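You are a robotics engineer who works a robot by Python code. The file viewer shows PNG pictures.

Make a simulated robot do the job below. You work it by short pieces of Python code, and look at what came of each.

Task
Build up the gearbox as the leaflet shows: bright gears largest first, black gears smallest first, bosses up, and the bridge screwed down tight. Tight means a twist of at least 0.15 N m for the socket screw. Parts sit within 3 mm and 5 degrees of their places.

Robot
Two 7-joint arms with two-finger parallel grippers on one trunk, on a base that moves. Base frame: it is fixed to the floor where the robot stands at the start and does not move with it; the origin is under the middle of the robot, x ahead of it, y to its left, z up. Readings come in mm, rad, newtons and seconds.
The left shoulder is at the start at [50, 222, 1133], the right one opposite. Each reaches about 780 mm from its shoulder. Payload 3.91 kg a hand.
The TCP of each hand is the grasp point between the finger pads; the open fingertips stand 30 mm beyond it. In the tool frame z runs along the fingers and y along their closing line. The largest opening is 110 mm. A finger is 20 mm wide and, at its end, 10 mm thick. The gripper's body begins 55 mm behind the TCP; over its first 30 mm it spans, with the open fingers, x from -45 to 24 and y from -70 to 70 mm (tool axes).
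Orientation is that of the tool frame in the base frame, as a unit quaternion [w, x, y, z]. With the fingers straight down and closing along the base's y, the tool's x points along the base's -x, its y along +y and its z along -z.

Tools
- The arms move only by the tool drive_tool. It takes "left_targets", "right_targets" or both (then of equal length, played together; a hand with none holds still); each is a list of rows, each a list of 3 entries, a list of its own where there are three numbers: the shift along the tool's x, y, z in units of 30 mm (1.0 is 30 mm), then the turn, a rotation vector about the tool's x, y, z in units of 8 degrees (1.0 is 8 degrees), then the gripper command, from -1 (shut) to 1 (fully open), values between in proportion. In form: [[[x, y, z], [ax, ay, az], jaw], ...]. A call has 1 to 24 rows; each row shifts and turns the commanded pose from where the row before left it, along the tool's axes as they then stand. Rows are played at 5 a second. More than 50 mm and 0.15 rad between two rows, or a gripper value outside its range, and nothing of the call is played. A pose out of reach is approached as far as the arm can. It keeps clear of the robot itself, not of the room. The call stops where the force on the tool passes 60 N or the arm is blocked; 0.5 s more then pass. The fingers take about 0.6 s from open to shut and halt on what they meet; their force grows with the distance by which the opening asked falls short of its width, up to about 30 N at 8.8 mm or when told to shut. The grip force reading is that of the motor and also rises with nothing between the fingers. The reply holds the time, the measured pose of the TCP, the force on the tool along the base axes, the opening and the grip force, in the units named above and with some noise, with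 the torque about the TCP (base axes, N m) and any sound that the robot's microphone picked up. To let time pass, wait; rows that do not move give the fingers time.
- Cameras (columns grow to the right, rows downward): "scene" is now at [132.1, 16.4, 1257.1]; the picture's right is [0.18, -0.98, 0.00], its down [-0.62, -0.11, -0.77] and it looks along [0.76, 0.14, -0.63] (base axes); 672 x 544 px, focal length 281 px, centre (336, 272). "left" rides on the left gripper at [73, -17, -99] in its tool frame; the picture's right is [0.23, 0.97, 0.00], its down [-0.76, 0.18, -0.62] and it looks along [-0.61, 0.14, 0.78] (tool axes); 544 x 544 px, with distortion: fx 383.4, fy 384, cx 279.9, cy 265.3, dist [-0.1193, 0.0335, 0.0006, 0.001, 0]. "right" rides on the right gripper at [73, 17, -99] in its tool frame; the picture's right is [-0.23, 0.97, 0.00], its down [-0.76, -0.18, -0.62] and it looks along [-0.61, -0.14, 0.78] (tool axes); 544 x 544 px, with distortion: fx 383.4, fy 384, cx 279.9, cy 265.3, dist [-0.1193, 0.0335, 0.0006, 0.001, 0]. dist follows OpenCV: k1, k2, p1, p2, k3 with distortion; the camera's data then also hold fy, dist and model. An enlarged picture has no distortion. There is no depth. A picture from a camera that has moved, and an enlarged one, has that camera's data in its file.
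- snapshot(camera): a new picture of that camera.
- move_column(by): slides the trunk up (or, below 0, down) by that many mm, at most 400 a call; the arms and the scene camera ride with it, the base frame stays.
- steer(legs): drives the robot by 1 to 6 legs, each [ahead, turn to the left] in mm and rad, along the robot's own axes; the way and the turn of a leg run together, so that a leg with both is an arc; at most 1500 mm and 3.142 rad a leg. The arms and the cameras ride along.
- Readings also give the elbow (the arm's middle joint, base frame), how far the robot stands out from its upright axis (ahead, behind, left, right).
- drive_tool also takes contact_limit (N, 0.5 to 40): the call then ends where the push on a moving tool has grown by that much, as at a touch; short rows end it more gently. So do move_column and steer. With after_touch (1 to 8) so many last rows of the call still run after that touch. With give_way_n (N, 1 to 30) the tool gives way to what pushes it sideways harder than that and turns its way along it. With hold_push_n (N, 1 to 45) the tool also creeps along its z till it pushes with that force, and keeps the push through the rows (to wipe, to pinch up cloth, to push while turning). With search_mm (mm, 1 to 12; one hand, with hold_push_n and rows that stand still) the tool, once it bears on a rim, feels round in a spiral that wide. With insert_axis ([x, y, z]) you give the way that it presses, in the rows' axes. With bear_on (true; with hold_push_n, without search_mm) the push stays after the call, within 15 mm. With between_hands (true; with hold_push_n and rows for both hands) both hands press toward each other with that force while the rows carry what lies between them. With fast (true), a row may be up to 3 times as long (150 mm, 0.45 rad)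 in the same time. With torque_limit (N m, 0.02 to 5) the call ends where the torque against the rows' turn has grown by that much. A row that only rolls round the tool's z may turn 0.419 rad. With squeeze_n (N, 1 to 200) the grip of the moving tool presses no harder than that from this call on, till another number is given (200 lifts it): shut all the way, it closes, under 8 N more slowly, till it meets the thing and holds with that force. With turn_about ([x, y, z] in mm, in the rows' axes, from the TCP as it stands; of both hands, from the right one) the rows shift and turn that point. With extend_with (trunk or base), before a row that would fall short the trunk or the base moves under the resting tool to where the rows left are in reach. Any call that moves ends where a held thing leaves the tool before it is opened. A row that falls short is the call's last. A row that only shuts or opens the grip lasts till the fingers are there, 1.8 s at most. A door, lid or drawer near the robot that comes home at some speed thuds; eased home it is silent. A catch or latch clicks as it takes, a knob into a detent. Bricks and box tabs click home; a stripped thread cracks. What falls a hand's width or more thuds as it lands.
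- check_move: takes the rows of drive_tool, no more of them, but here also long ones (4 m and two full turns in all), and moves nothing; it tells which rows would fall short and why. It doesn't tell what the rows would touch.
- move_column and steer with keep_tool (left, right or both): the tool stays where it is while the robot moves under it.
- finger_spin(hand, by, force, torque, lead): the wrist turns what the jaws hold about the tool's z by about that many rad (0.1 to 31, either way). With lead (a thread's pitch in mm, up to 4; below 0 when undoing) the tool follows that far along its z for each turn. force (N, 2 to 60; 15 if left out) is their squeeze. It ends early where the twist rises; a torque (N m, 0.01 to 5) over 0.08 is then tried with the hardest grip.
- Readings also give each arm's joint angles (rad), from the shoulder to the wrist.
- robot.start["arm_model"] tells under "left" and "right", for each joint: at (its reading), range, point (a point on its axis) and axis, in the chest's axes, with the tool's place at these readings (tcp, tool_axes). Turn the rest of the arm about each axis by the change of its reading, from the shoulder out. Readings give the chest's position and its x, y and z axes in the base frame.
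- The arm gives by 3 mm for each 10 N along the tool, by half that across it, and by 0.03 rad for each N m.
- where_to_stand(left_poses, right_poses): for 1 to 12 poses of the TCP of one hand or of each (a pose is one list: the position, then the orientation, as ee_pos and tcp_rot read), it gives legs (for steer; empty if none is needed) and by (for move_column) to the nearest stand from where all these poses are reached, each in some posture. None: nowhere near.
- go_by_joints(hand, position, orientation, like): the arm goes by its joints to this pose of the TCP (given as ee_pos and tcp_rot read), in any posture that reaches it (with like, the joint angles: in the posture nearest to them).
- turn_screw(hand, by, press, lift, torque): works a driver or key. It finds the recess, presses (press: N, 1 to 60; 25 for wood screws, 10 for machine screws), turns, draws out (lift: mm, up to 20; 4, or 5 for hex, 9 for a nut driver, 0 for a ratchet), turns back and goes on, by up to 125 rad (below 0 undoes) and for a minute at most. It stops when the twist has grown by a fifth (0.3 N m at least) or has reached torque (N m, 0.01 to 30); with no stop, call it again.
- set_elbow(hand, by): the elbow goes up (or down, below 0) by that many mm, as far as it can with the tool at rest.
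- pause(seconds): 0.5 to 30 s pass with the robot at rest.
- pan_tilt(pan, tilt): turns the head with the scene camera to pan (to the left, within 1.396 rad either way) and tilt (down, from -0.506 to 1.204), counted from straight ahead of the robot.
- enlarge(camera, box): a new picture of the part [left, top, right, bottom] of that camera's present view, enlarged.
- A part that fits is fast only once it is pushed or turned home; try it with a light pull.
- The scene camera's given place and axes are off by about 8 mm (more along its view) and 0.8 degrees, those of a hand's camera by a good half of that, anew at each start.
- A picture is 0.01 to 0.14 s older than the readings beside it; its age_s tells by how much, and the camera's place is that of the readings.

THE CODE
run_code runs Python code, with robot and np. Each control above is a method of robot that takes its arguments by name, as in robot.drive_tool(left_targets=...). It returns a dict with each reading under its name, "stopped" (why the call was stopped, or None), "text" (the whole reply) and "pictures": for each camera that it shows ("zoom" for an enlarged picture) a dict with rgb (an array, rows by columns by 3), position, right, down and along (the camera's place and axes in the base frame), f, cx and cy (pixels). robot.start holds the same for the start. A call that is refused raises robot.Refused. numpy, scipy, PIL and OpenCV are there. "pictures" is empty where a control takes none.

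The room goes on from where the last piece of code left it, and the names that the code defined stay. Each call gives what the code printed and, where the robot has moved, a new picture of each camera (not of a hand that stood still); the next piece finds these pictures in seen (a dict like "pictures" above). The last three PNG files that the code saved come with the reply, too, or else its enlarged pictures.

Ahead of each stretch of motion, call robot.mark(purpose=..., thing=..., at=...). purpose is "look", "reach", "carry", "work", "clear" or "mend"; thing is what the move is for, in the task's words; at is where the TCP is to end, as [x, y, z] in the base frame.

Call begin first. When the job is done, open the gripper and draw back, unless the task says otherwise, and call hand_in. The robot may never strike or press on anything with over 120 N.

Request:
begin()

```text
The code runs in /workdir/runs/start0.
time_s: 0.0
left_ee_pos: [449.9, 228.5, 1194.4]
left_tcp_rot: [0.0, 0.0, 1.0, 0.0]
left_contact_force: [0.0, 0.8, -0.6]
left_torque: [0.0, 0.0, 0.03]
left_gripper_width: 110.1
left_grip_force: 0.0
left_joint angles: [2.098, 0.709, -1.518, 1.417, -1.21, 2.011, -2.34]
left_elbow: [256.1, 400.1, 1254.6]
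right_ee_pos: [391.5, -94.1, 1124.1]
right_tcp_rot: [-0.001, 0.0, 1.0, 0.0]
right_contact_force: [-0.5, 0.2, -0.4]
right_torque: [0.05, 0.04, -0.01]
right_gripper_width: 109.9
right_grip_force: 0.2
right_joint angles: [1.742, 0.475, -1.168, 1.74, 1.822, -2.011, 1.354]
right_elbow: [318.1, -343.6, 1189.1]
trunk travel left (down, up): [-375.0, 107.0]
robot x, y, heading: [-0.9, -2.9, 0.003]
stands out: [497.0, 293.0, 465.0, 409.0]
chest position: [0.6, -0.3, 1133.4]
chest axes: [[1.0, 0.0, 0.0], [0.0, 1.0, 0.0], [0.0, 0.0, 1.0]]
head pan, tilt: [0.178, 0.686]
at 0 s; pictures: scene, right, left
```

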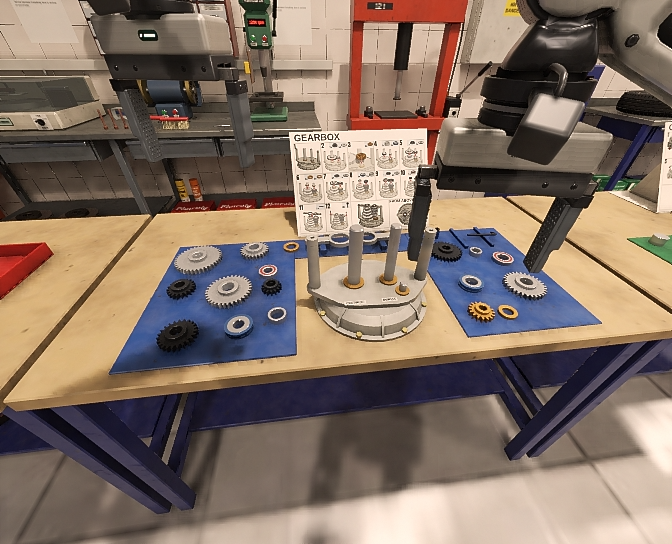

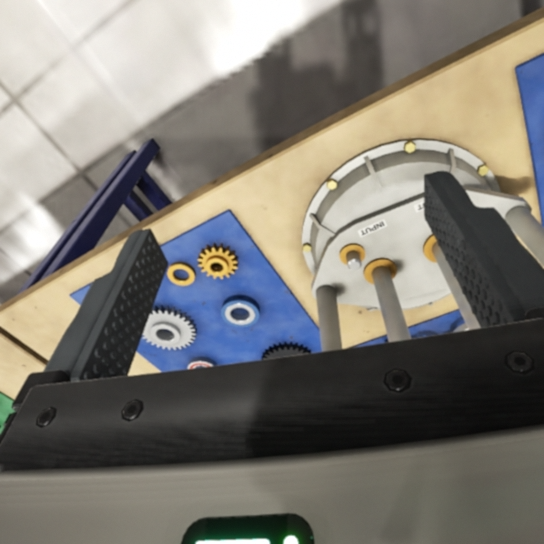

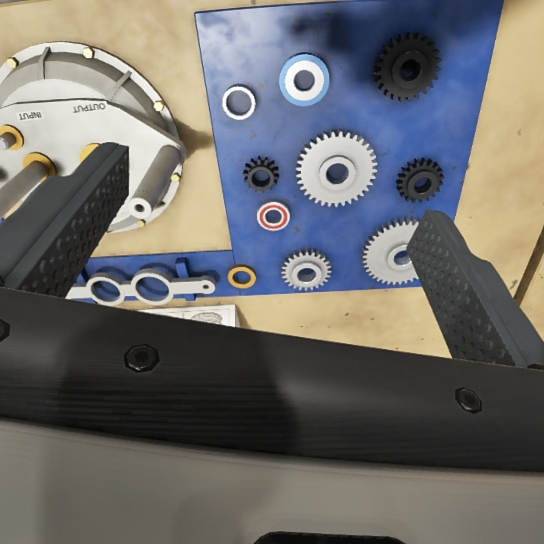

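```python
from PIL import Image
import os
print(os.getcwd())
def save(p,name):
    Image.fromarray(p['rgb']).save(name)
r=robot.enlarge(camera='scene',box=[285,125,435,245])
z=r['pictures']['zoom']; print({k:v for k,v in z.items() if k!='rgb'}, z['rgb'].shape)
save(z,'leaf.png')
print(robot.start.keys())
print(robot.start['arm_model'])
for k,p in robot.start['pictures'].items(): print(k,{a:v for a,v in p.items() if a!='rgb'})
```

```text
/workdir/runs/start0
{'position': array([ 132.1,   16.4, 1257.1]), 'right': array([ 0.1763, -0.9843,  0.    ]), 'down': array([-0.624 , -0.1118, -0.7733]), 'along': array([ 0.7612,  0.1363, -0.634 ]), 'f': 1258.2, 'cx': 228.5, 'cy': 661.8, 'age_s': 0.1} (544, 672, 3)
dict_keys(['stopped', 'text', 'time_s', 'left_ee_pos', 'left_tcp_rot', 'left_contact_force', 'left_torque', 'left_gripper_width', 'left_grip_force', 'left_joint angles', 'left_elbow', 'right_ee_pos', 'right_tcp_rot', 'right_contact_force', 'right_torque', 'right_gripper_width', 'right_grip_force', 'right_joint angles', 'right_elbow', 'trunk travel left (down, up)', 'robot x, y, heading', 'stands out', 'chest position', 'chest axes', 'head pan, tilt', 'pictures', 'arm_model'])
{'left': {'at': [2.09806, 0.70895, -1.51931, 1.41773, -1.20899, 2.00992, -2.34031], 'range': [[-1.15192, 2.96706], [-0.40143, 2.56563], [-2.56563, 2.56563], [0.03491, 2.51327], [-2.86234, 2.86234], [-2.00713, 2.00713], [-3.00197, 3.00197]], 'point': [[50.0, 157.8, 0.0], [50.0, 222.2, 0.0], [108.6, 280.4, 34.1], [255.9, 400.8, 121.1], [325.3, 356.1, 166.7], [448.6, 228.8, 250.1], [448.7, 228.9, 195.1]], 'axis': [[0.0, -1.0, 0.0], [-0.5032, 0.0, 0.8642], [-0.656, -0.6511, -0.3819], [0.5314, -0.0391, -0.8462], [-0.6297, 0.6499, -0.4255], [0.718, 0.6961, 0.0005], [-0.0006, -0.0001, 1.0]], 'slides': [False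, False, False, False, False, False, False], 'tcp': [448.7, 228.9, 60.1], 'tool_axes': [[-1.0, -0.0004, -0.0006], [-0.0004, 1.0, 0.0001], [0.0006, 0.0001, -1.0]]}, 'right': {'at': [1.74097, 0.47438, -1.16832, 1.73992, 1.82265, -2.00992, 1.35368], 'range': [[-1.15192, 2.96706], [-0.40143, 2.56563], [-2.56563, 2.56563], [0.03491, 2.51327], [-2.86234, 2.86234], [-2.00713, 2.00713], [-3.00197, 3.00197]], 'point': [[50.0, -157.8, 0.0], [50.0, -222.2, 0.0], [128.3, -263.0, 13.5], [317.9, -341.8, 54.0], [354.3, -266.6, 97.7], [392.6, -93.5, 181.0], [392.6, -93.5, 126.0]], 'axis': [[0.0, -1.0, 0.0], [0.1694, 0.0, -0.9856], [0.8767, -0.4567, 0.1507], [-0.3321, -0.3484, 0.8765], [0.1952, 0.8838, 0.4253], [0.9765, -0.2157, -0.0001], [-0.0001, 0.0001, -1.0]], 'slides': [False, False, False, False, False, False, False], 'tcp': [392.5, -93.5, -9.0], 'tool_axes': [[-1.0, 0.0003, 0.0001], [0.0003, 1.0, 0.0001], [-0.0001, 0.0001, -1.0]]}}
scene {'position': array([ 132.1,   16.4, 1257.1]), 'right': array([ 0.1763, -0.9843,  0.    ]), 'down': array([-0.624 , -0.1118, -0.7733]), 'along': array([ 0.7612,  0.1363, -0.634 ]), 'f': 280.9, 'cx': 336.0, 'cy': 272.0, 'age_s': 0.1}
right {'position': array([ 319.3,  -76.1, 1221.8]), 'right': array([ 0.228 ,  0.9737, -0.0011]), 'down': array([ 0.7615, -0.1777,  0.6233]), 'along': array([ 0.6068, -0.1429, -0.7819]), 'f': 383.4, 'cx': 279.9, 'cy': 265.3, 'fy': 384.0, 'dist': array([-0.1193,  0.0335,  0.0006,  0.001 ,  0.    ]), 'model': 'radial', 'age_s': 0.102}
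left {'position': array([ 375.2,  210.4, 1292. ]), 'right': array([-2.284e-01,  9.736e-01, -8.000e-04]), 'down': array([0.7601, 0.1788, 0.6246]), 'along': array([ 0.6082,  0.1421, -0.781 ]), 'f': 383.4, 'cx': 279.9, 'cy': 265.3, 'fy': 384.0, 'dist': array([-0.1193,  0.0335,  0.0006,  0.001 ,  0.    ]), 'model': 'radial', 'age_s': 0.125}
at 0 s; pictures: leaf.png
```

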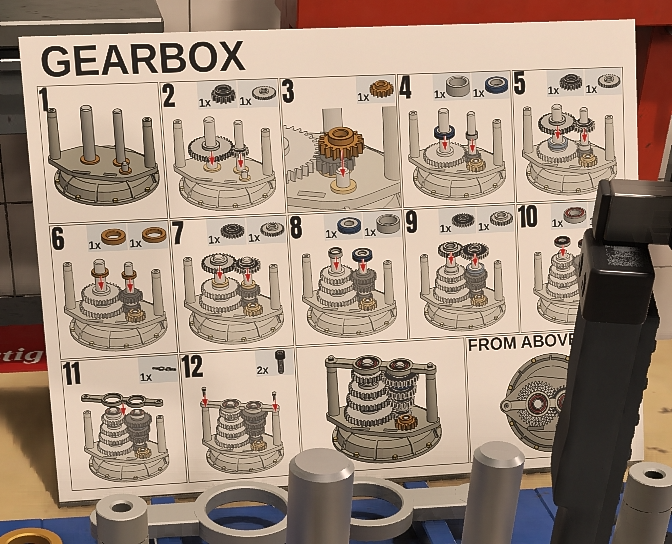

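```python
def zoom(cam,box,name=None):
    r=robot.enlarge(camera=cam,box=box)
    z=r['pictures']['zoom']
    if name: save(z,name)
    return z
z1=zoom('scene',[290,138,350,178],'l1.png')
z2=zoom('scene',[345,136,405,176],'l2.png')
z3=zoom('scene',[380,136,430,176],'l3.png')
```

```text
at 0 s; pictures: l1.png, l2.png, l3.png
```

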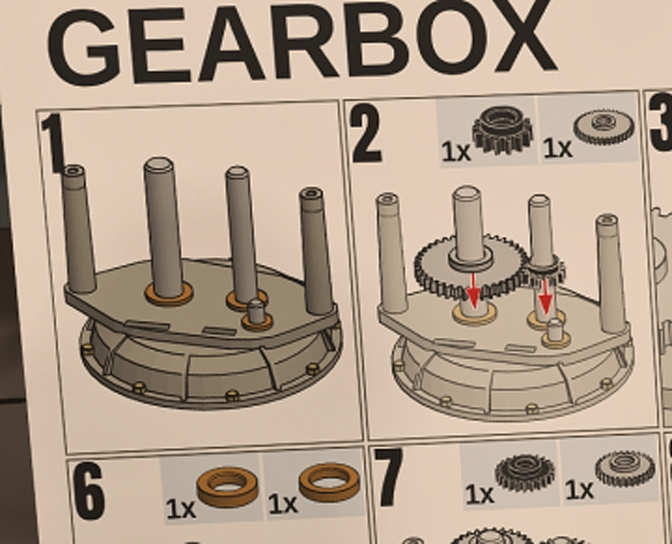

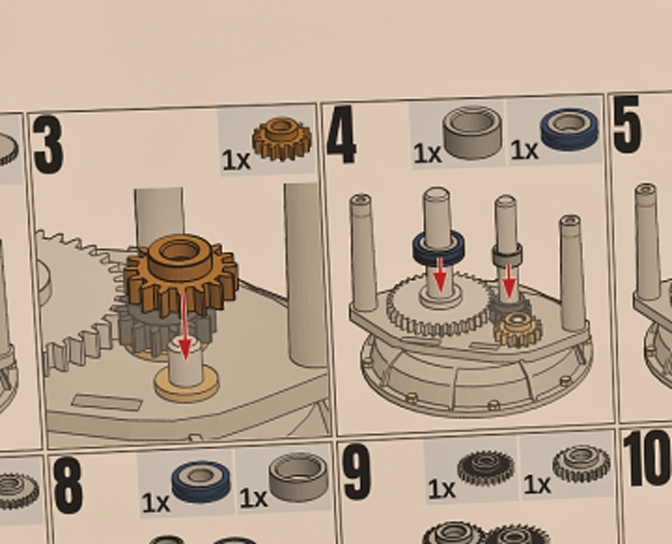

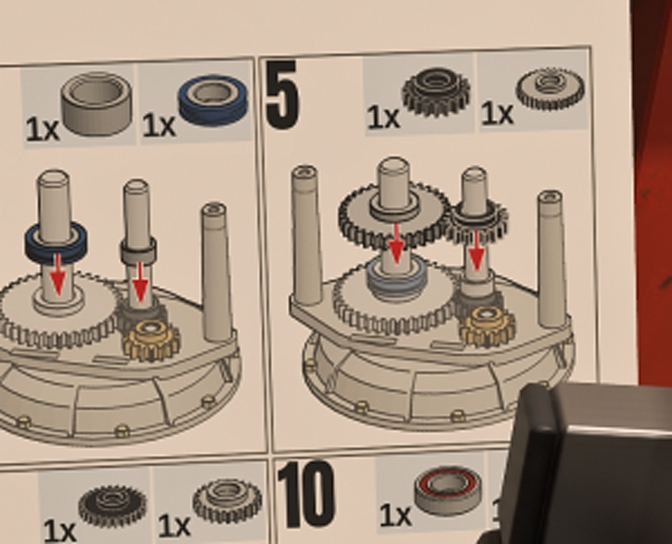

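```python
z1=zoom('scene',[294,168,354,208],'l4.png')
z2=zoom('scene',[345,166,425,208],'l5.png')
z3=zoom('scene',[294,198,420,240],'l6.png')
```

```text
at 0 s; pictures: l4.png, l5.png, l6.png
```

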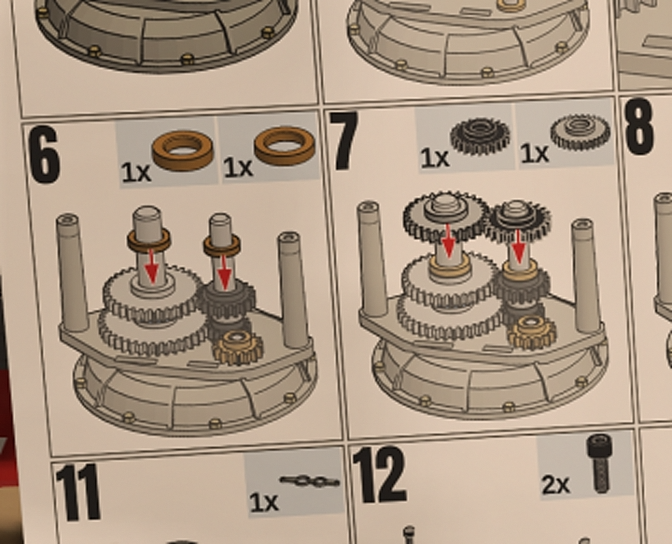

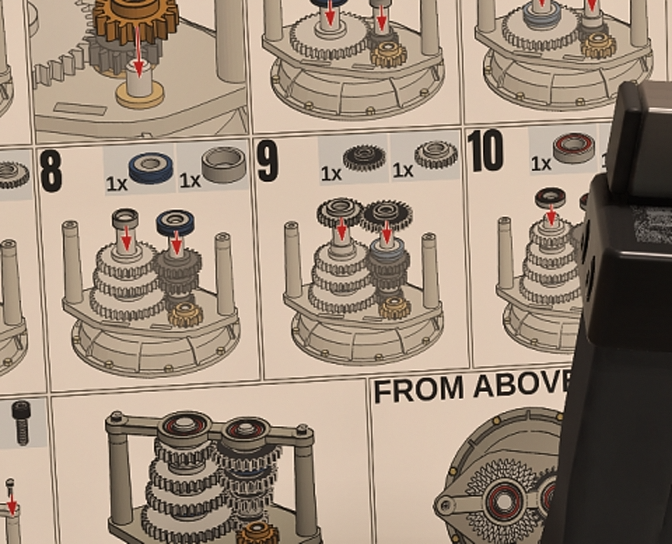

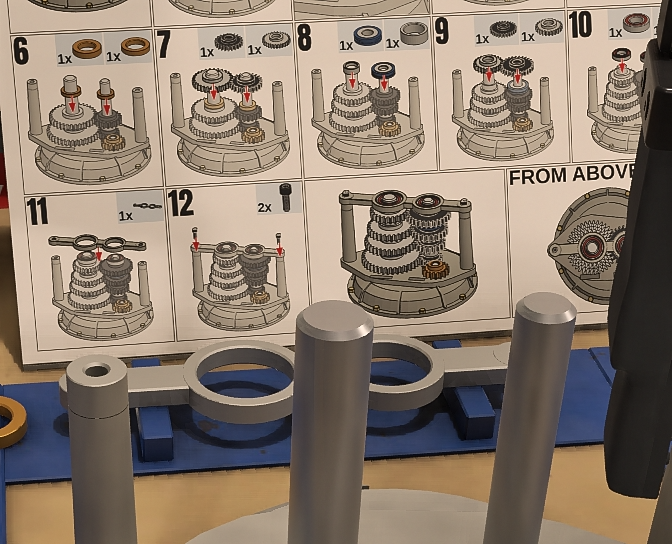

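```python
zL=zoom('scene',[140,225,310,365],'m1.png')
zR=zoom('scene',[420,215,570,335],'m2.png')
zC=zoom('scene',[290,215,450,345],'m3.png')
```

```text
at 0 s; pictures: m1.png, m2.png, m3.png
```

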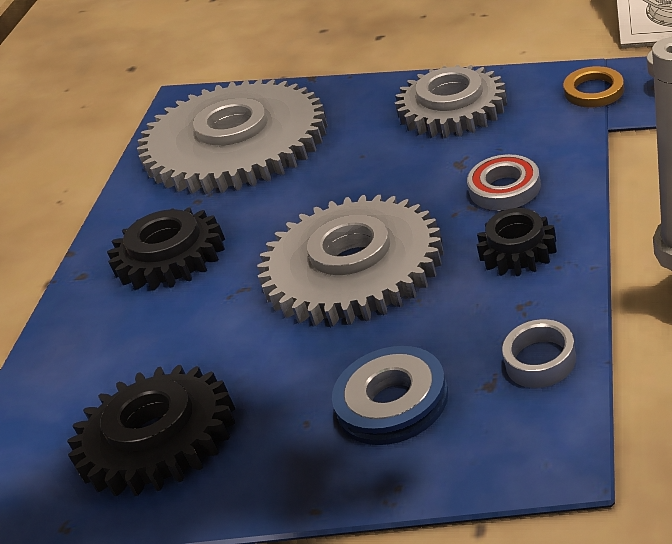

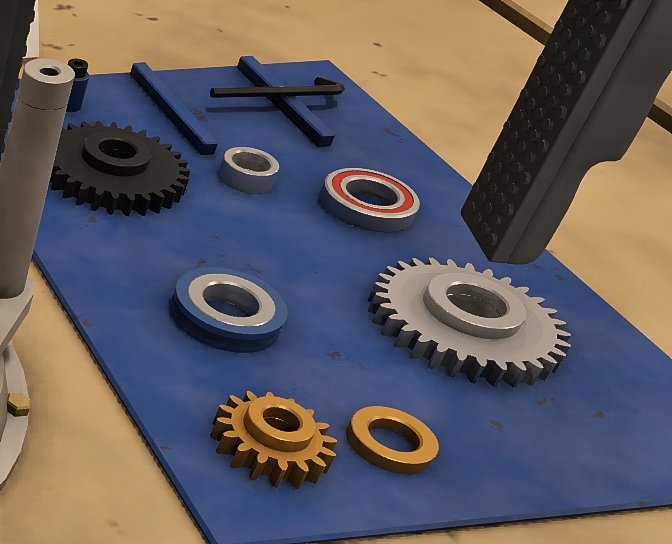

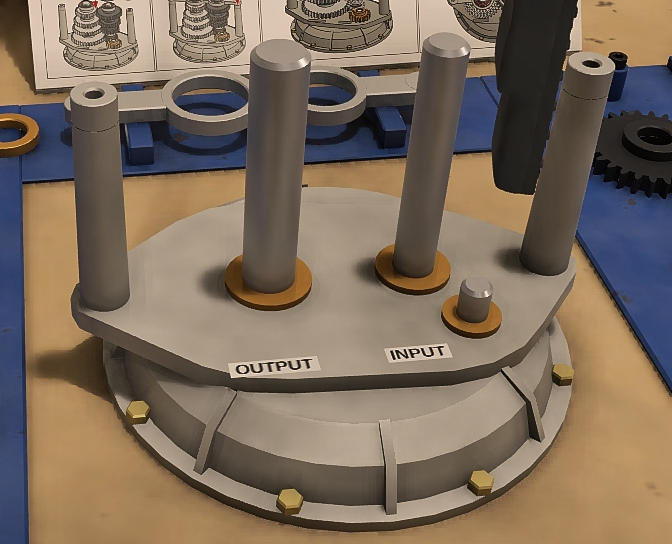

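```python
import cv2
zl1=zoom('left',[200,20,460,320],'hl1.png')
zl2=zoom('left',[0,30,260,330],'hl2.png')
zr1=zoom('right',[130,200,340,380],'hr1.png')
for z in (zl1,zl2,zr1): print({k:v for k,v in z.items() if k!='rgb'}, z['rgb'].shape)
```

```text
{'position': array([ 375.2,  210.4, 1292. ]), 'right': array([-2.284e-01,  9.736e-01, -8.000e-04]), 'down': array([0.7601, 0.1788, 0.6246]), 'along': array([ 0.6082,  0.1421, -0.781 ]), 'f': 653.4, 'cx': 179.3, 'cy': 448.3, 'age_s': 0.125} (544, 544, 3)
{'position': array([ 375.2,  210.4, 1292. ]), 'right': array([-2.284e-01,  9.736e-01, -8.000e-04]), 'down': array([0.7601, 0.1788, 0.6246]), 'along': array([ 0.6082,  0.1421, -0.781 ]), 'f': 635.2, 'cx': 518.7, 'cy': 429.7, 'age_s': 0.125} (544, 544, 3)
{'position': array([ 319.3,  -76.1, 1221.8]), 'right': array([ 0.228 ,  0.9737, -0.0011]), 'down': array([ 0.7615, -0.1777,  0.6233]), 'along': array([ 0.6068, -0.1429, -0.7819]), 'f': 968.6, 'cx': 390.1, 'cy': 207.3, 'age_s': 0.102} (544, 544, 3)
at 0 s; pictures: hl1.png, hl2.png, hr1.png
```

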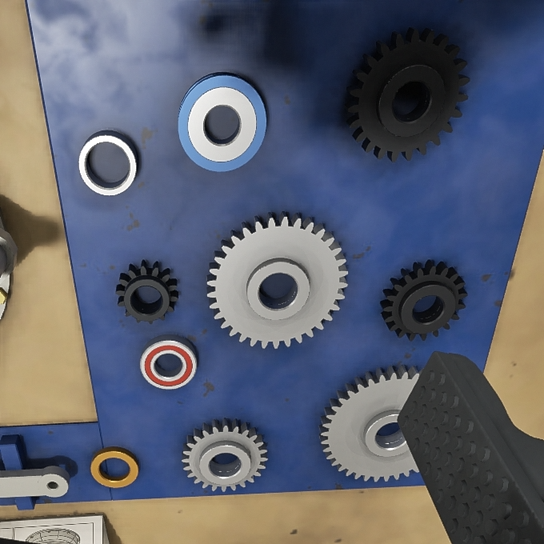

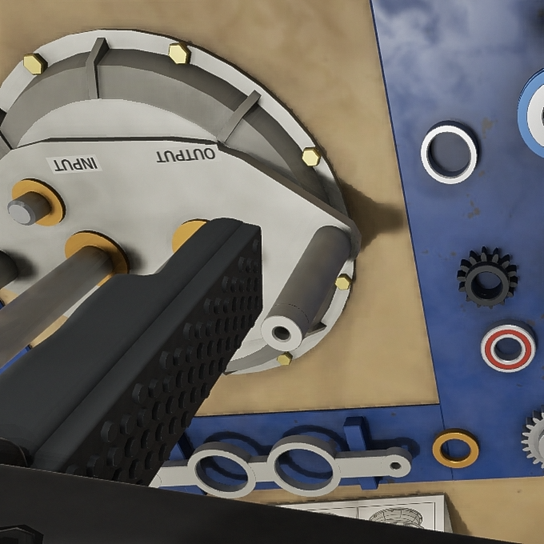

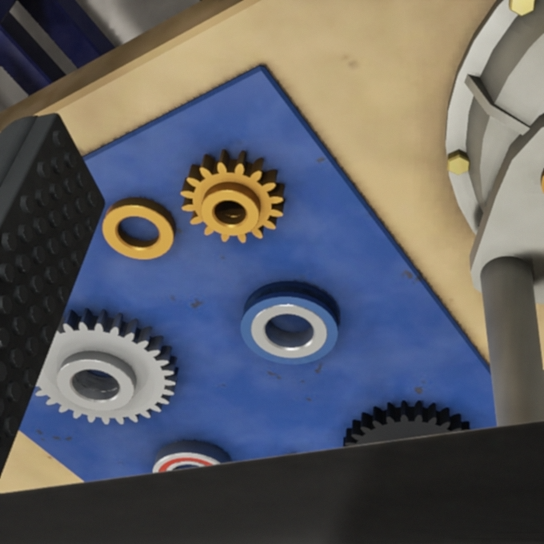

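```python
za=zoom('scene',[425,222,505,262],'k1.png')
zb=zoom('scene',[380,215,450,275],'k2.png')
zr2=zoom('right',[290,120,540,360],'hr2.png')
```

```text
at 0 s; pictures: k1.png, k2.png, hr2.png
```

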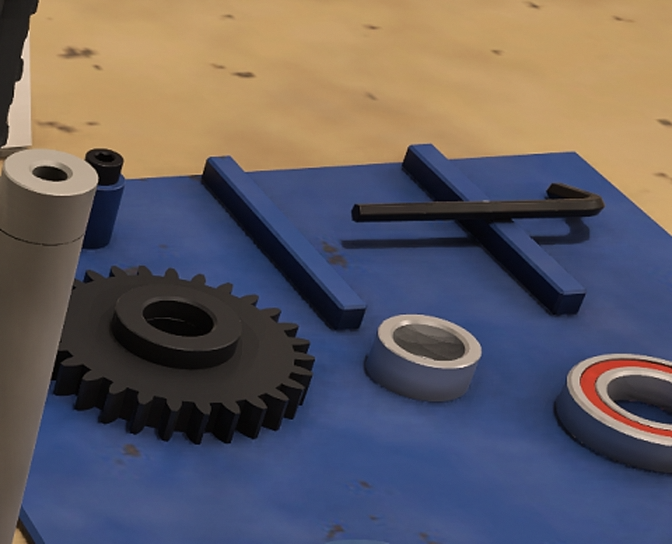

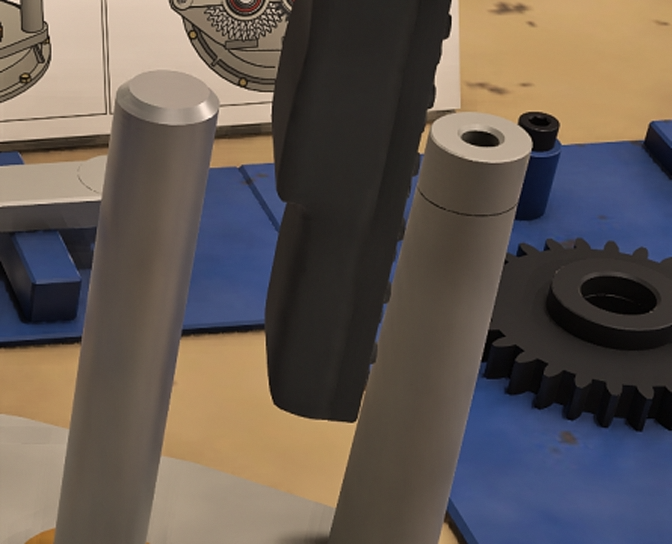

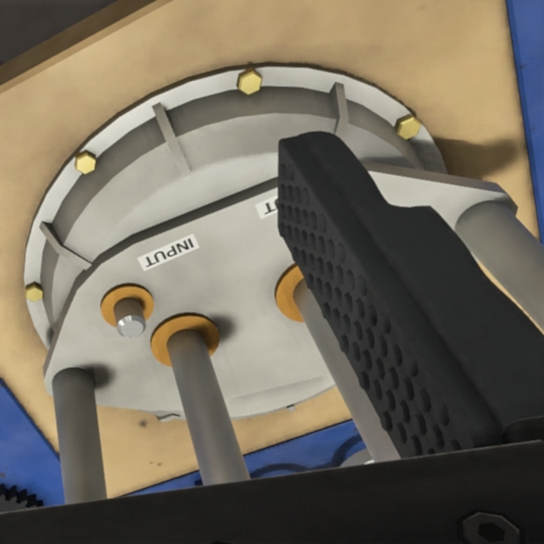

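```python
for i in range(5):
    r=robot.snapshot(camera='left')
    p=r['pictures']['left']
    print(r.get('time_s'), r.get('left_ee_pos'), r.get('left_tcp_rot'), p['position'], p['along'], p['right'])
print(r.keys()); print(r['text'])
```

```text
None None None [ 375.2  210.4 1292. ] [ 0.6082  0.1421 -0.781 ] [-2.284e-01  9.736e-01 -8.000e-04]
None None None [ 375.2  210.4 1292. ] [ 0.6082  0.1421 -0.781 ] [-2.284e-01  9.736e-01 -8.000e-04]
None None None [ 375.2  210.4 1292. ] [ 0.6082  0.1421 -0.781 ] [-2.284e-01  9.736e-01 -8.000e-04]
None None None [ 375.2  210.4 1292. ] [ 0.6082  0.1421 -0.781 ] [-2.284e-01  9.736e-01 -8.000e-04]
None None None [ 375.2  210.4 1292. ] [ 0.6082  0.1421 -0.781 ] [-2.284e-01  9.736e-01 -8.000e-04]
dict_keys(['stopped', 'text', 'taken', 'pictures'])
taken
at 0 s; pictures: none, as the robot has not moved
```

```python
from scipy.spatial.transform import Rotation as Rot
from scipy.optimize import least_squares
np.set_printoptions(precision=2,suppress=True,linewidth=160)
def camR(p): return np.array([p['right'],p['down'],p['along']]).T
def orthoR(M):
    U,S,Vt=np.linalg.svd(M); return U@Vt
def Kmat(p): return np.array([[p['f'],0,p['cx']],[0,p.get('fy',p['f']),p['cy']],[0,0,1.]])
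def ray(p,u,v):
    if 'dist' in p:
        xy=cv2.undistortPointsIter(np.array([[[u,v]]],float),Kmat(p),np.array(p['dist'],float),None,None,(3,50,1e-9))[0,0]
    else: xy=np.array([(u-p['cx'])/p['f'],(v-p['cy'])/p['f']])
    d=camR(p)@np.array([xy[0],xy[1],1.]); return np.array(p['position'],float),d/np.linalg.norm(d)
def proj(p,X):
    X=np.atleast_2d(X).astype(float); c=(X-p['position'])@camR(p)
    x=c[:,0]/c[:,2]; y=c[:,1]/c[:,2]
    if 'dist' in p:
        k1,k2,p1,p2,k3=p['dist']; r2=x*x+y*y; g=1+k1*r2+k2*r2*r2+k3*r2**3
        x,y=x*g+2*p1*x*y+p2*(r2+2*x*x), y*g+p1*(r2+2*y*y)+2*p2*x*y
    return np.c_[x*p['f']+p['cx'],y*p.get('fy',p['f'])+p['cy']]
def tri(obs):
    A=np.zeros((3,3));b=np.zeros(3);rs=[]
    for p,u,v in obs:
        o,d=ray(p,u,v);M=np.eye(3)-np.outer(d,d);A+=M;b+=M@o;rs.append((o,M))
    X=np.linalg.solve(A,b); return X,[round(float(np.linalg.norm(M@(X-o))),1) for o,M in rs]
def onz(p,u,v,z):
    o,d=ray(p,u,v); return o+d*(z-o[2])/d[2]
Lp=dict(G40=((229,117),(392,436)),G25=((450,85),(225,466)),Wl=((594,81),(113,468)),Bs=((504,175),(168,365)),K20=((160,231),(427,309)),G35=((348,240),(278,290)),K15=((516,226),(147,298)),SL=((539,343),(108,165)),Us=((389,383),(222,125)),K25=((144,411),(408,101)))
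for k,(a,b) in Lp.items(): print(k,*tri([(zL,*a),(zl1,*b)]))
Rp=dict(P=((281,418),(229,212)),Wr=((393,434),(138,231)),UL=((232,298),(289,329)),G30=((476,300),(95,381)))
for k,(a,b) in Rp.items(): print(k,*tri([(zR,*a),(zr1,*b)]))
print('stub',tri([(zC,476,286),(zl2,20,211),(zr2,131,327)]))
print('stub lr',tri([(zl2,20,211),(zr2,131,327)]))
print('postL',tri([(zC,93,93),(zl2,282,333)]))
print('bolt',tri([(zC,290,498),(zl2,179,54),(zr2,407,127)]),tri([(zC,481,480),(zl2,34,64),(zr2,250,81)]))
```

```text
G40 [692.2  499.71 799.47] [8.5, 8.5]
G25 [752.49 353.99 808.61] [11.9, 11.9]
Wl [772.55 249.61 813.93] [13.4, 13.4]
Bs [653.2  274.94 813.11] [10.9, 10.9]
K20 [560.66 464.94 810.12] [6.5, 6.5]
G35 [567.27 341.15 818.79] [8.2, 8.2]
K15 [592.71 243.83 825.07] [9.4, 9.4]
SL [503.58 198.46 826.37] [8.6, 8.6]
Us [463.62 266.08 824.27] [7.2, 7.2]
K25 [423.52 378.14 824.34] [6.1, 6.1]
P [ 667.38 -258.29  750.01] [3.2, 3.2]
Wr [ 675.05 -322.69  741.46] [4.5, 4.5]
UL [ 800.27 -263.03  724.35] [2.0, 2.0]
G30 [ 794.13 -401.42  749.91] [6.1, 6.1]
stub (array([582.43, -53.53, 890.97]), [17.8, 9.7, 9.5])
stub lr (array([581.22, -56.69, 904.54]), [1.3, 1.3])
postL (array([569.8 , 131.74, 981.26]), [11.6, 11.6])
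bolt (array([466.17,  46.81, 897.23]), [41.3, 5.6, 37.5]) (array([465.43, -20.52, 903.88]), [33.0, 26.3, 25.7])
at 0 s; pictures: none, as the robot has not moved
```

```python
def corr(p,c):
    # c: 6-vector, shift (mm) and turn (deg) in the camera's own axes
    R=orthoR(camR(p)); q=dict(p); q['position']=np.array(p['position'])+R@c[:3]
    R2=R@Rot.from_rotvec(np.radians(c[3:6])).as_matrix()
    q['right'],q['down'],q['along']=R2.T
    return q
OBS={}
for k,(a,b) in Lp.items(): OBS[k]=[('scene',zL,*a),('left',zl1,*b)]
for k,(a,b) in Rp.items(): OBS[k]=[('scene',zR,*a),('right',zr1,*b)]
OBS['stub']=[('scene',zC,476,286),('left',zl2,20,211),('right',zr2,131,327)]
OBS['postL']=[('scene',zC,93,93),('left',zl2,282,333)]
OBS['b1']=[('scene',zC,138,408),('left',zl2,311,157),('right',zr2,407,127)]
OBS['b2']=[('scene',zC,290,497),('left',zl2,179,54),('right',zr2,250,81)]
OBS['b3']=[('scene',zC,481,480),('left',zl2,34,64),('right',zr2,86,162)]
OBS['b4']=[('scene',zC,562,371),('right',zr2,34,292)]
OBS['mLn']=[('scene',zL,613,503),('left',robot.start['pictures']['left'],195,13)]
OBS['mRn']=[('scene',robot.start['pictures']['scene'],468,336),('right',zr1,263,66)]
names=list(OBS)
X0=np.array([tri([o[1:] for o in OBS[k]])[0] for k in names])
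cams=['scene','left','right']
SIG={'scene':np.array([5,5,8,.5,.5,.5]),'left':np.array([3,3,4,.3,.3,.3]),'right':np.array([3,3,4,.3,.3,.3])}
def res(x):
    C={c:x[6*i:6*i+6] for i,c in enumerate(cams)}; X=x[18:].reshape(-1,3); r=[]
    for k,P in zip(names,X):
        for c,p,u,v in OBS[k]: r+=list((proj(corr(p,C[c]),P)[0]-[u,v])/1.5)
    for c in cams: r+=list(C[c]/SIG[c])
    Z=dict(zip(names,X[:,2]))
    for g in (['G40','G25','K20','G35','K15','K25','G30'],['b1','b2','b3','b4'],['Wl','Wr'],['Us','UL'],['mLn','mRn']):
        m=np.mean([Z[k] for k in g]); r+=[(Z[k]-m)/0.5 for k in g]
    return np.array(r)
s=least_squares(res,np.r_[np.zeros(18),X0.ravel()])
print(s.cost, s.x[:18].reshape(3,6))
for k,P in zip(names,s.x[18:].reshape(-1,3)): print(k,P)
print(s.fun)
```

```text
17.99039400485446 [[ 8.14 -7.27 -6.44  1.04  0.3   0.4 ]
 [ 0.55  0.77  6.89 -0.03  0.3   0.24]
 [ 0.48 -3.56 -4.92 -0.   -0.03 -0.33]]
G40 [669.07 469.23 845.84]
G25 [732.44 338.41 845.75]
Wl [767.57 244.36 835.06]
Bs [648.93 268.53 837.14]
K20 [553.44 444.24 845.88]
G35 [564.23 331.28 845.87]
K15 [592.28 239.26 845.84]
SL [508.64 196.7  840.81]
Us [468.27 262.3  842.38]
K25 [428.45 370.17 845.93]
P [ 593.6  -223.77  843.51]
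Wr [ 601.08 -277.86  834.98]
UL [ 682.   -219.24  842.44]
G30 [ 695.95 -340.97  845.92]
stub [586.52 -54.23 892.97]
postL [574.8  130.21 990.29]
b1 [533.35 105.76 833.59]
b2 [489.62  24.78 833.66]
b3 [515.52 -63.18 833.6 ]
b4 [ 595.83 -106.29  833.6 ]
mLn [429.87 134.56 824.4 ]
mRn [ 526.91 -186.98  824.41]
[ 0.02 -0.26  0.04 -0.24 -0.34 -1.03 -0.39 -0.86  0.24  0.25  0.29  0.17 -0.07  0.04 -0.08  0.05  0.2   0.12  0.25  0.07 -0.19  0.16 -0.24  0.17 -0.76  0.28
 -0.96  0.4  -0.58  0.31 -0.73  0.38 -0.51  0.03 -0.64  0.13  1.04  0.2   1.3  -0.01  0.18  0.06  0.23  0.03  0.09 -0.43 -0.02 -0.41 -0.32  0.3  -0.29  0.31
 -0.29  0.86 -0.13  0.85  1.07 -0.8   0.57  0.06  0.38 -1.    0.   -0.    0.   -0.    0.17  0.09 -0.11  0.09  0.24 -0.02 -0.23  0.17  0.12 -0.11 -0.25  0.28
  0.11 -0.64  0.47 -0.39 -0.39 -0.26  0.22 -0.05  0.25 -0.09 -0.07  0.01 -0.15  0.04 -0.03  0.18  0.01  0.04  1.63 -1.45 -0.8   2.08  0.59  0.79  0.18  0.26
  1.72 -0.09  1.    0.8   0.16 -1.19 -1.23 -0.   -0.11 -1.1  -0.05 -0.22  0.04  0.02 -0.04  0.14  0.11 -0.04  0.1  -0.03 -0.03  0.07 -0.07 -0.06  0.06 -0.01
  0.01]
at 0 s; pictures: none, as the robot has not moved
```

```python
CAL={c:s.x[6*i:6*i+6].copy() for i,c in enumerate(cams)}
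S0=robot.start['pictures']['scene']
cS=lambda p: corr(p,CAL['scene'])
for uv in [(3,403),(250,376),(480,353),(660,336)]: print('edge',onz(cS(S0),*uv,821))
for uv in [(110,374),(297,354),(468,336),(602,323)]: print('mat',onz(cS(S0),*uv,824.4))
for uv in [(160,513),(190,509),(512,460),(532,457),(192,430),(500,392),(175,478)]: print('floor',onz(cS(S0),*uv,0))
# shafts
print('out base',tri([(cS(zC),268,280),(corr(zr2,CAL['right']),308,291)]))
print('in base',tri([(cS(zC),413,267),(corr(zr2,CAL['right']),185,341),(corr(zl2,CAL['left']),95,258)]))
print('stub base',tri([(cS(zC),471,314),(corr(zr2,CAL['right']),127,305),(corr(zl2,CAL['left']),37,203)]))
for z in (990,995,1000,1005): print(z,onz(cS(zC),281,51,z),onz(cS(zC),447,43,z),onz(cS(zC),590,63,z))
for nm,uv,z in [('key tip',(357,212),840),('key bend',(598,203),840),('key short',(552,190),840),('screw',(104,157),855),('K30',(178,316),846),('Ss',(430,340),840)]: print(nm,onz(cS(za),*uv,z))
print('BL',onz(cS(zR),372,191,837))
zu=zoom('scene',[100,330,672,544],'under.png')
```

```text
edge [264.18 576.82 821.  ]
edge [375.99 202.87 821.  ]
edge [ 492.66 -203.06  821.  ]
edge [ 593.88 -563.31  821.  ]
mat [337.   443.84 824.4 ]
mat [431.1  133.49 824.4 ]
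mat [ 527.64 -187.2   824.4 ]
mat [ 608.64 -465.67  824.4 ]
floor [273.9  658.34   0.  ]
floor [301.47 561.21   0.  ]
floor [ 651.95 -602.88    0.  ]
floor [ 676.29 -684.2     0.  ]
floor [543.37 702.37   0.  ]
floor [ 941.57 -635.67    0.  ]
floor [375.74 669.21   0.  ]
out base (array([612.25,  50.08, 859.  ]), [0.8, 0.8])
in base (array([618.76, -24.56, 875.12]), [1.1, 0.6, 0.7])
stub base (array([587.14, -54.26, 874.27]), [0.9, 0.4, 1.3])
990 [627.28  51.01 990.  ] [648.13 -26.84 990.  ] [639.73 -92.79 990.  ]
995 [618.35  50.24 995.  ] [638.83 -26.2  995.  ] [630.58 -90.97 995.  ]
1000 [ 609.42   49.47 1000.  ] [ 629.53  -25.57 1000.  ] [ 621.43  -89.14 1000.  ]
1005 [ 600.5   48.7 1005. ] [ 620.22  -24.93 1005.  ] [ 612.28  -87.31 1005.  ]
key tip [ 903.14 -251.51  840.  ]
key bend [ 923.48 -336.16  840.  ]
key short [ 930.32 -322.55  840.  ]
screw [ 900.56 -162.41  855.  ]
K30 [ 814.63 -178.25  846.  ]
Ss [ 823.16 -259.22  840.  ]
BL [ 805.83 -323.94  837.  ]
at 0 s; pictures: under.png
```

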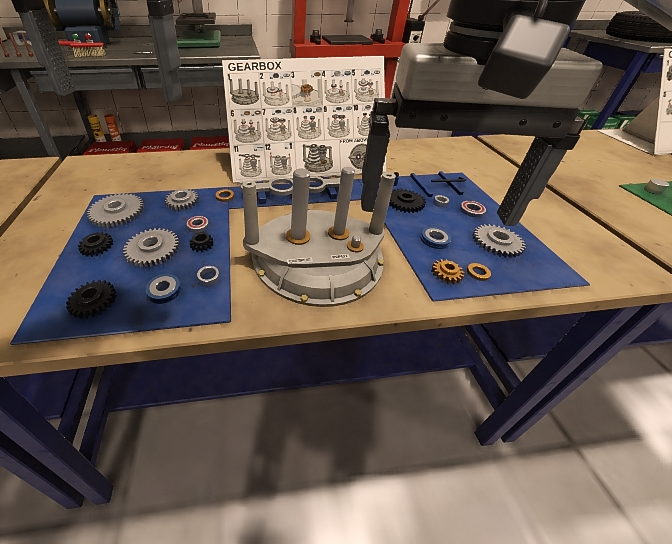

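```python
robot.mark(purpose='look',thing='room between the robot and the bench',at=[449.9,228.5,1194.4])
r=robot.pan_tilt(pan=0.0,tilt=1.08)
print(r['text'])
```

```text
time_s: 1.3
left_ee_pos: [450.0, 228.4, 1194.4]
left_tcp_rot: [0.0, 0.0, 1.0, 0.0]
left_contact_force: [0.3, 1.2, 0.2]
left_torque: [-0.04, -0.01, -0.04]
left_gripper_width: 110.1
left_grip_force: 0.0
left_joint angles: [2.098, 0.709, -1.518, 1.417, -1.21, 2.011, -2.34]
left_elbow: [256.1, 400.1, 1254.6]
right_ee_pos: [391.6, -94.1, 1124.1]
right_tcp_rot: [-0.001, 0.0, 1.0, 0.0]
right_contact_force: [0.3, 0.3, -0.5]
right_torque: [0.01, 0.02, -0.01]
right_gripper_width: 109.9
right_grip_force: 0.1
right_joint angles: [1.742, 0.475, -1.168, 1.74, 1.822, -2.011, 1.354]
right_elbow: [318.1, -343.6, 1189.1]
trunk travel left (down, up): [-375.0, 107.0]
robot x, y, heading: [-0.9, -2.9, 0.003]
stands out: [497.0, 293.0, 465.0, 409.0]
chest position: [0.6, -0.3, 1133.4]
chest axes: [[1.0, 0.0, 0.0], [0.0, 1.0, 0.0], [0.0, 0.0, 1.0]]
head pan, tilt: [0.0, 1.079]
at 1 s; pictures: scene
```

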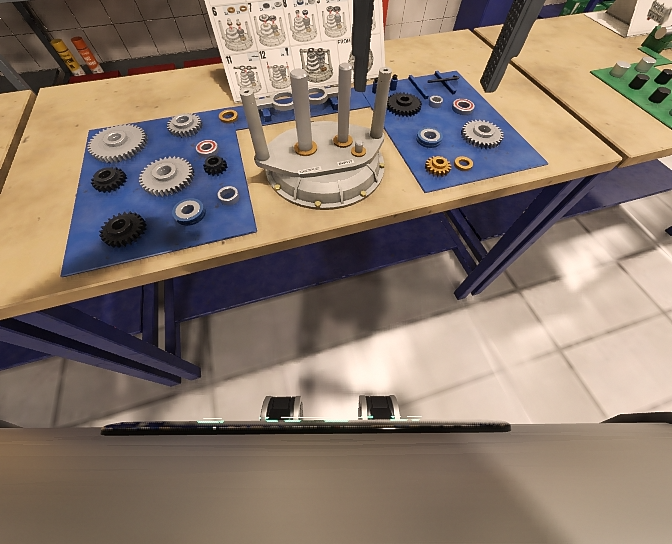

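```python
S1=seen['scene']; print({k:v for k,v in S1.items() if k!='rgb'})
z=zoom('scene',[240,350,420,450],'body.png')
zk=zoom('scene',[360,55,470,125],'k3.png')
z=zoom('scene',[320,0,400,90],'k4.png')
for zz in (0,100,400,600,800): print(zz,onz(cS(S1),263,397,zz),onz(cS(S1),300,397,zz),onz(cS(S1),397,396,zz))
for zz in (0,100,150,200,250): print('shelf',zz,[float(onz(cS(S1),*uv,zz)@[.9606,.278,0]) for uv in [(180,321),(450,246)]])
```

```text
{'position': array([ 109.5,    0. , 1224.8]), 'right': array([ 0., -1.,  0.]), 'down': array([-0.88, -0.  , -0.47]), 'along': array([ 0.47,  0.  , -0.88]), 'f': 280.9, 'cx': 336.0, 'cy': 272.0, 'age_s': 0.123}
0 [228.26 283.61   0.  ] [227.12 134.56   0.  ] [ 227.84 -256.81    0.  ]
100 [218.91 259.96 100.  ] [217.86 123.   100.  ] [ 218.52 -236.66  100.  ]
400 [190.85 189.03 400.  ] [190.08  88.3  400.  ] [ 190.57 -176.2   400.  ]
600 [172.15 141.74 600.  ] [171.57  65.17 600.  ] [ 171.94 -135.89  600.  ]
800 [153.45  94.46 800.  ] [153.05  42.04 800.  ] [153.3  -95.58 800.  ]
shelf 0 [724.4206241968419, 746.6865058847353]
shelf 100 [674.3150364394833, 694.7764154245365]
shelf 150 [649.2622425608039, 668.821370194437]
shelf 200 [624.2094486821246, 642.8663249643375]
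shelf 250 [599.1566548034452, 616.9112797342381]
at 1 s; pictures: body.png, k3.png, k4.png
```

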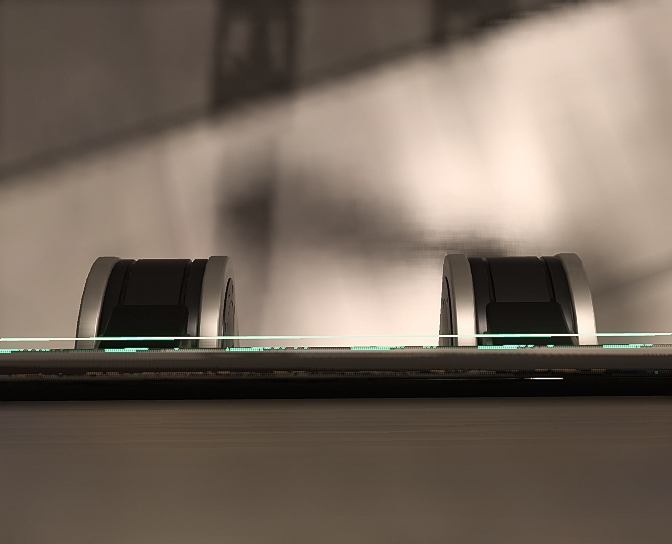

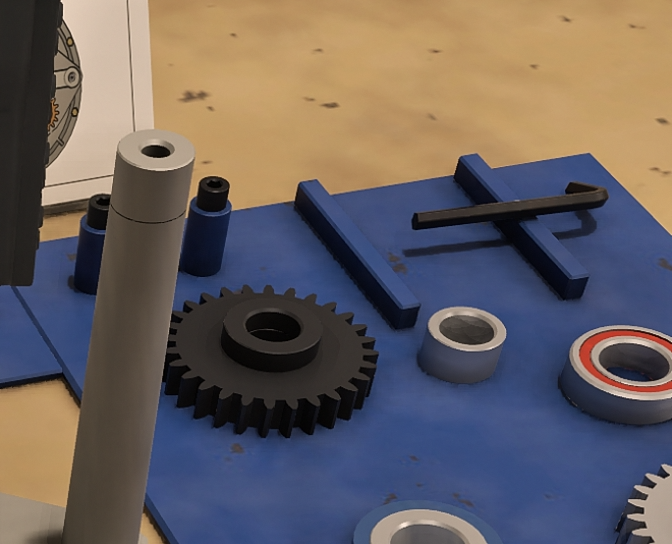

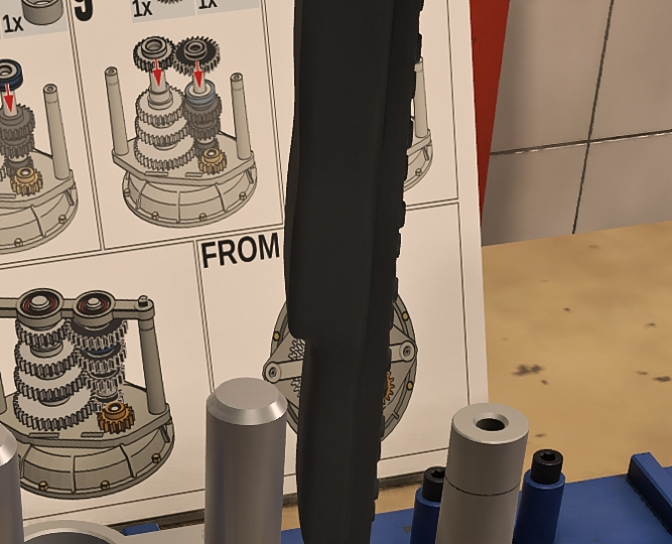

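```python
AM=robot.start['arm_model']
def fk(h,q,full=False):
    m=AM[h]; R=np.eye(3); t=np.zeros(3); pts=[]
    for i in range(7):
        a=np.array(m['axis'][i]); a/=np.linalg.norm(a); p=np.array(m['point'][i])
        pts.append(R@p+t)
        Ri=Rot.from_rotvec(a*(q[i]-m['at'][i])).as_matrix()
        t=R@(p-Ri@p)+t; R=R@Ri
    P=R@np.array(m['tcp'])+t; RR=R@orthoR(np.array(m['tool_axes']).T)
    return (P,RR,pts) if full else (P,RR)
def ik(h,P,R,q0):
    lo,hi=np.array(AM[h]['range']).T
    def f(q):
        p,r=fk(h,q); return np.r_[p-P,300*Rot.from_matrix(r@R.T).as_rotvec(),0.5*(q-q0)]
    s=least_squares(f,np.clip(q0,lo+.03,hi-.03),bounds=(lo+.02,hi-.02)); return s.x,np.linalg.norm(s.fun[:6])
RD=np.diag([-1.,1,-1])
def Rz(a): return Rot.from_rotvec([0,0,a]).as_matrix()
TH=0.282; N=np.array([np.cos(TH),np.sin(TH),0]); T=np.array([-np.sin(TH),np.cos(TH),0]); Z=np.array([0,0,1.])
pts={'left':dict(G40=(669,469,870),G25=(732,338,870),Wl=(768,244,856),K25=(428,370,870),SL=(509,197,858),out=(603,49,1060),inp=(620,-25,1060),inlo=(620,-25,950),postL=(575,130,1045),bridge=(815,85,870)),
     'right':dict(P=(594,-224,868),G30=(696,-341,870),K30=(815,-178,870),BL=(806,-324,856),screw=(900,-162,880),key=(915,-290,860),out=(603,49,1060),inp=(620,-25,1060),stub=(587,-54,920),postR=(639,-93,1045),postL=(575,130,1045),bridge=(815,85,870))}
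for uc,wc,zc in [(235,-110,1133),(235,-110,1180)]:
    c=uc*N+wc*T+zc*Z; print('stand',uc,wc,zc)
    for h in pts:
        for k,P in pts[h].items():
            Pc=Rz(-TH)@(np.array(P)-c)
            q,e=ik(h,Pc,RD,np.array(AM[h]['at']))
            sh=np.array(AM[h]['point'][1])
            print(h,k,Pc.round(),'d',round(np.linalg.norm(Pc+[0,0,190]-sh)),'err',round(e,1),q)
```

```text
stand 235 -110 1133
left G40 [ 538.  374. -263.] d 516 err 0.0 [ 1.52  0.85 -1.76  1.13 -1.5   1.36 -2.87]
left G25 [ 562.  231. -263.] d 517 err 0.0 [ 1.52  0.56 -1.74  1.12 -1.53  1.37 -2.58]
left Wl [ 571.  131. -277.] d 536 err 0.0 [ 1.49  0.3  -1.74  0.98 -1.53  1.36 -2.46]
left K25 [ 279.  346. -263.] d 271 err 0.0 [ 1.66  1.61 -1.97  2.32 -1.78  1.35 -2.4 ]
left SL [ 309.  158. -275.] d 280 err 0.0 [ 1.46  0.86 -1.79  2.28 -1.83  1.39 -1.69]
left out [358. -11. -73.] d 403 err 0.0 [ 1.93  0.25 -1.56  1.76 -1.21  1.6  -1.62]
left inp [354. -87. -73.] d 449 err 0.0 [ 1.93 -0.   -1.56  1.54 -1.21  1.59 -1.59]
left inlo [ 354.  -87. -183.] d 433 err 0.0 [ 1.68 -0.   -1.66  1.62 -1.46  1.48 -1.53]
left postL [353.  75. -88.] d 352 err 0.0 [ 1.9   0.54 -1.58  1.99 -1.25  1.61 -1.69]
left bridge [ 571.  -35. -263.] d 586 err 0.0 [ 1.46 -0.34 -1.76  0.25 -1.45  1.43 -2.56]
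right P [ 273. -270. -265.] d 240 err 0.0 [ 1.25  1.38 -1.57  2.43  1.29 -1.41  1.08]
right G30 [ 339. -411. -263.] d 353 err 0.0 [ 1.32  1.54 -1.57  1.99  1.46 -1.35  0.46]
right K30 [ 498. -288. -263.] d 459 err 0.0 [ 1.32  0.87 -1.44  1.48  1.42 -1.5   0.61]
right BL [ 449. -425. -277.] d 456 err 0.0 [ 1.27  1.19 -1.46  1.5   1.47 -1.4   0.31]
right screw [ 584. -296. -253.] d 543 err 0.0 [ 1.4   0.58 -1.45  0.91  1.44 -1.5   0.33]
right key [ 563. -423. -273.] d 557 err 0.0 [ 1.36  0.75 -1.44  0.77  1.47 -1.45  0.02]
right out [358. -11. -73.] d 391 err 0.0 [ 1.65  0.28 -1.27  1.82  1.73 -1.87  1.58]
right inp [354. -87. -73.] d 352 err 0.0 [ 1.62  0.53 -1.22  1.99  1.77 -1.9   1.5 ]
right stub [ 314. -105. -213.] d 289 err 0.0 [ 1.33  0.67 -1.41  2.25  1.43 -1.69  1.56]
right postR [ 353. -157.  -88.] d 326 err 0.0 [ 1.56  0.78 -1.19  2.1   1.76 -1.9   1.35]
right postL [353.  75. -88.] d 437 err 0.0 [ 1.66  0.01 -1.33  1.6   1.67 -1.81  1.62]
right bridge [ 571.  -35. -263.] d 559 err 0.0 [ 1.41  0.03 -1.52  0.76  1.43 -1.49  0.73]
stand 235 -110 1180
left G40 [ 538.  374. -310.] d 525 err 0.0 [ 1.43  0.81 -1.77  1.06 -1.51  1.26 -2.89]
left G25 [ 562.  231. -310.] d 526 err 0.0 [ 1.43  0.53 -1.76  1.06 -1.55  1.29 -2.61]
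left Wl [ 571.  131. -324.] d 545 err 0.0 [ 1.4   0.26 -1.77  0.89 -1.55  1.28 -2.5 ]
left K25 [ 279.  346. -310.] d 287 err 0.0 [ 1.56  1.54 -2.05  2.26 -1.9   1.2  -2.37]
left SL [ 309.  158. -322.] d 298 err 0.0 [ 1.34  0.84 -1.83  2.22 -1.97  1.33 -1.69]
left out [ 358.  -11. -120.] d 392 err 0.0 [ 1.82  0.25 -1.6   1.81 -1.33  1.55 -1.59]
left inp [ 354.  -87. -120.] d 439 err 0.0 [ 1.83 -0.   -1.6   1.59 -1.31  1.54 -1.56]
left inlo [ 354.  -87. -230.] d 435 err 0.0 [ 1.57 -0.01 -1.7   1.61 -1.57  1.44 -1.52]
left postL [ 353.   75. -135.] d 342 err 0.0 [ 1.79  0.55 -1.62  2.04 -1.37  1.55 -1.66]
left bridge [ 571.  -35. -310.] d 594 err 5.8 [ 1.36 -0.38 -1.77  0.14 -1.48  1.35 -2.61]
right P [ 273. -270. -312.] d 259 err 0.0 [ 1.15  1.33 -1.65  2.36  1.14 -1.3   1.09]
right G30 [ 339. -411. -310.] d 365 err 0.0 [ 1.23  1.49 -1.63  1.93  1.4  -1.21  0.48]
right K30 [ 498. -288. -310.] d 469 err 0.0 [ 1.25  0.84 -1.48  1.43  1.38 -1.39  0.6 ]
right BL [ 449. -425. -324.] d 467 err 0.0 [ 1.19  1.15 -1.49  1.44  1.45 -1.28  0.29]
right screw [ 584. -296. -300.] d 551 err 0.0 [ 1.33  0.55 -1.47  0.84  1.44 -1.41  0.3 ]
right key [ 563. -423. -320.] d 566 err 0.0 [ 1.28  0.69 -1.44  0.67  1.48 -1.36 -0.02]
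right out [ 358.  -11. -120.] d 380 err 0.0 [ 1.56  0.3  -1.32  1.87  1.63 -1.81  1.58]
right inp [ 354.  -87. -120.] d 340 err 0.0 [ 1.53  0.55 -1.28  2.04  1.66 -1.83  1.5 ]
right stub [ 314. -105. -260.] d 297 err 0.0 [ 1.24  0.67 -1.5   2.22  1.29 -1.62  1.53]
right postR [ 353. -157. -135.] d 315 err 0.0 [ 1.48  0.81 -1.26  2.15  1.65 -1.81  1.34]
right postL [ 353.   75. -135.] d 428 err 0.0 [ 1.57  0.02 -1.39  1.64  1.58 -1.75  1.62]
right bridge [ 571.  -35. -310.] d 567 err 0.0 [ 1.34 -0.01 -1.55  0.66  1.41 -1.4   0.68]
at 1 s; pictures: none, as the robot has not moved
```

```python
def arcs(legs):
    x=y=h=0
    for s_,a in legs:
        c=s_*np.sinc(a/2/np.pi); x+=c*np.cos(h+a/2); y+=c*np.sin(h+a/2); h+=a
    return np.array([x,y,h])
goal=233*N-110*T
sol=least_squares(lambda v: arcs([(v[0],v[1]),(v[0]*1.3,TH-v[1])])[:2]-goal[:2],[120,-.4]).x
legs=[[float(sol[0]),float(sol[1])],[float(sol[0]*1.3),float(TH-sol[1])]]
print(legs,arcs(legs))
robot.mark(purpose='reach',thing='gearbox parts on the bench',at=[float(v) for v in goal+Rz(TH)@np.array([450,228,1194.])])
r=robot.steer(legs=legs)
print(r['text'])
```

```text
[[114.30804055319132, -0.4765702085957564], [148.6004527191487, 0.7585702085957564]] [254.41 -40.82   0.28]
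time_s: 5.4
left_ee_pos: [620.7, 305.5, 1192.4]
left_tcp_rot: [0.0, -0.143, 0.99, 0.0]
left_contact_force: [0.6, -0.7, 0.3]
left_torque: [-0.02, 0.01, -0.02]
left_gripper_width: 110.1
left_grip_force: 0.1
left_joint angles: [2.096, 0.709, -1.518, 1.419, -1.21, 2.011, -2.339]
left_elbow: [390.7, 417.8, 1252.7]
right_ee_pos: [658.8, -18.3, 1123.7]
right_tcp_rot: [0.0, -0.143, 0.99, 0.0]
right_contact_force: [-0.1, -0.5, 0.2]
right_torque: [-0.03, 0.01, -0.03]
right_gripper_width: 109.9
right_grip_force: 0.0
right_joint angles: [1.74, 0.475, -1.168, 1.74, 1.822, -2.011, 1.354]
right_elbow: [657.6, -275.6, 1183.9]
trunk travel left (down, up): [-375.0, 107.0]
robot x, y, heading: [256.3, -41.4, 0.289]
stands out: [497.0, 293.0, 465.0, 409.0]
chest position: [255.8, -40.5, 1133.0]
chest axes: [[0.9593, 0.2825, 0.0], [-0.2825, 0.9593, 0.0], [0.0, 0.0, 1.0]]
head pan, tilt: [0.0, 1.079]
at 5 s; pictures: scene, right, left
```

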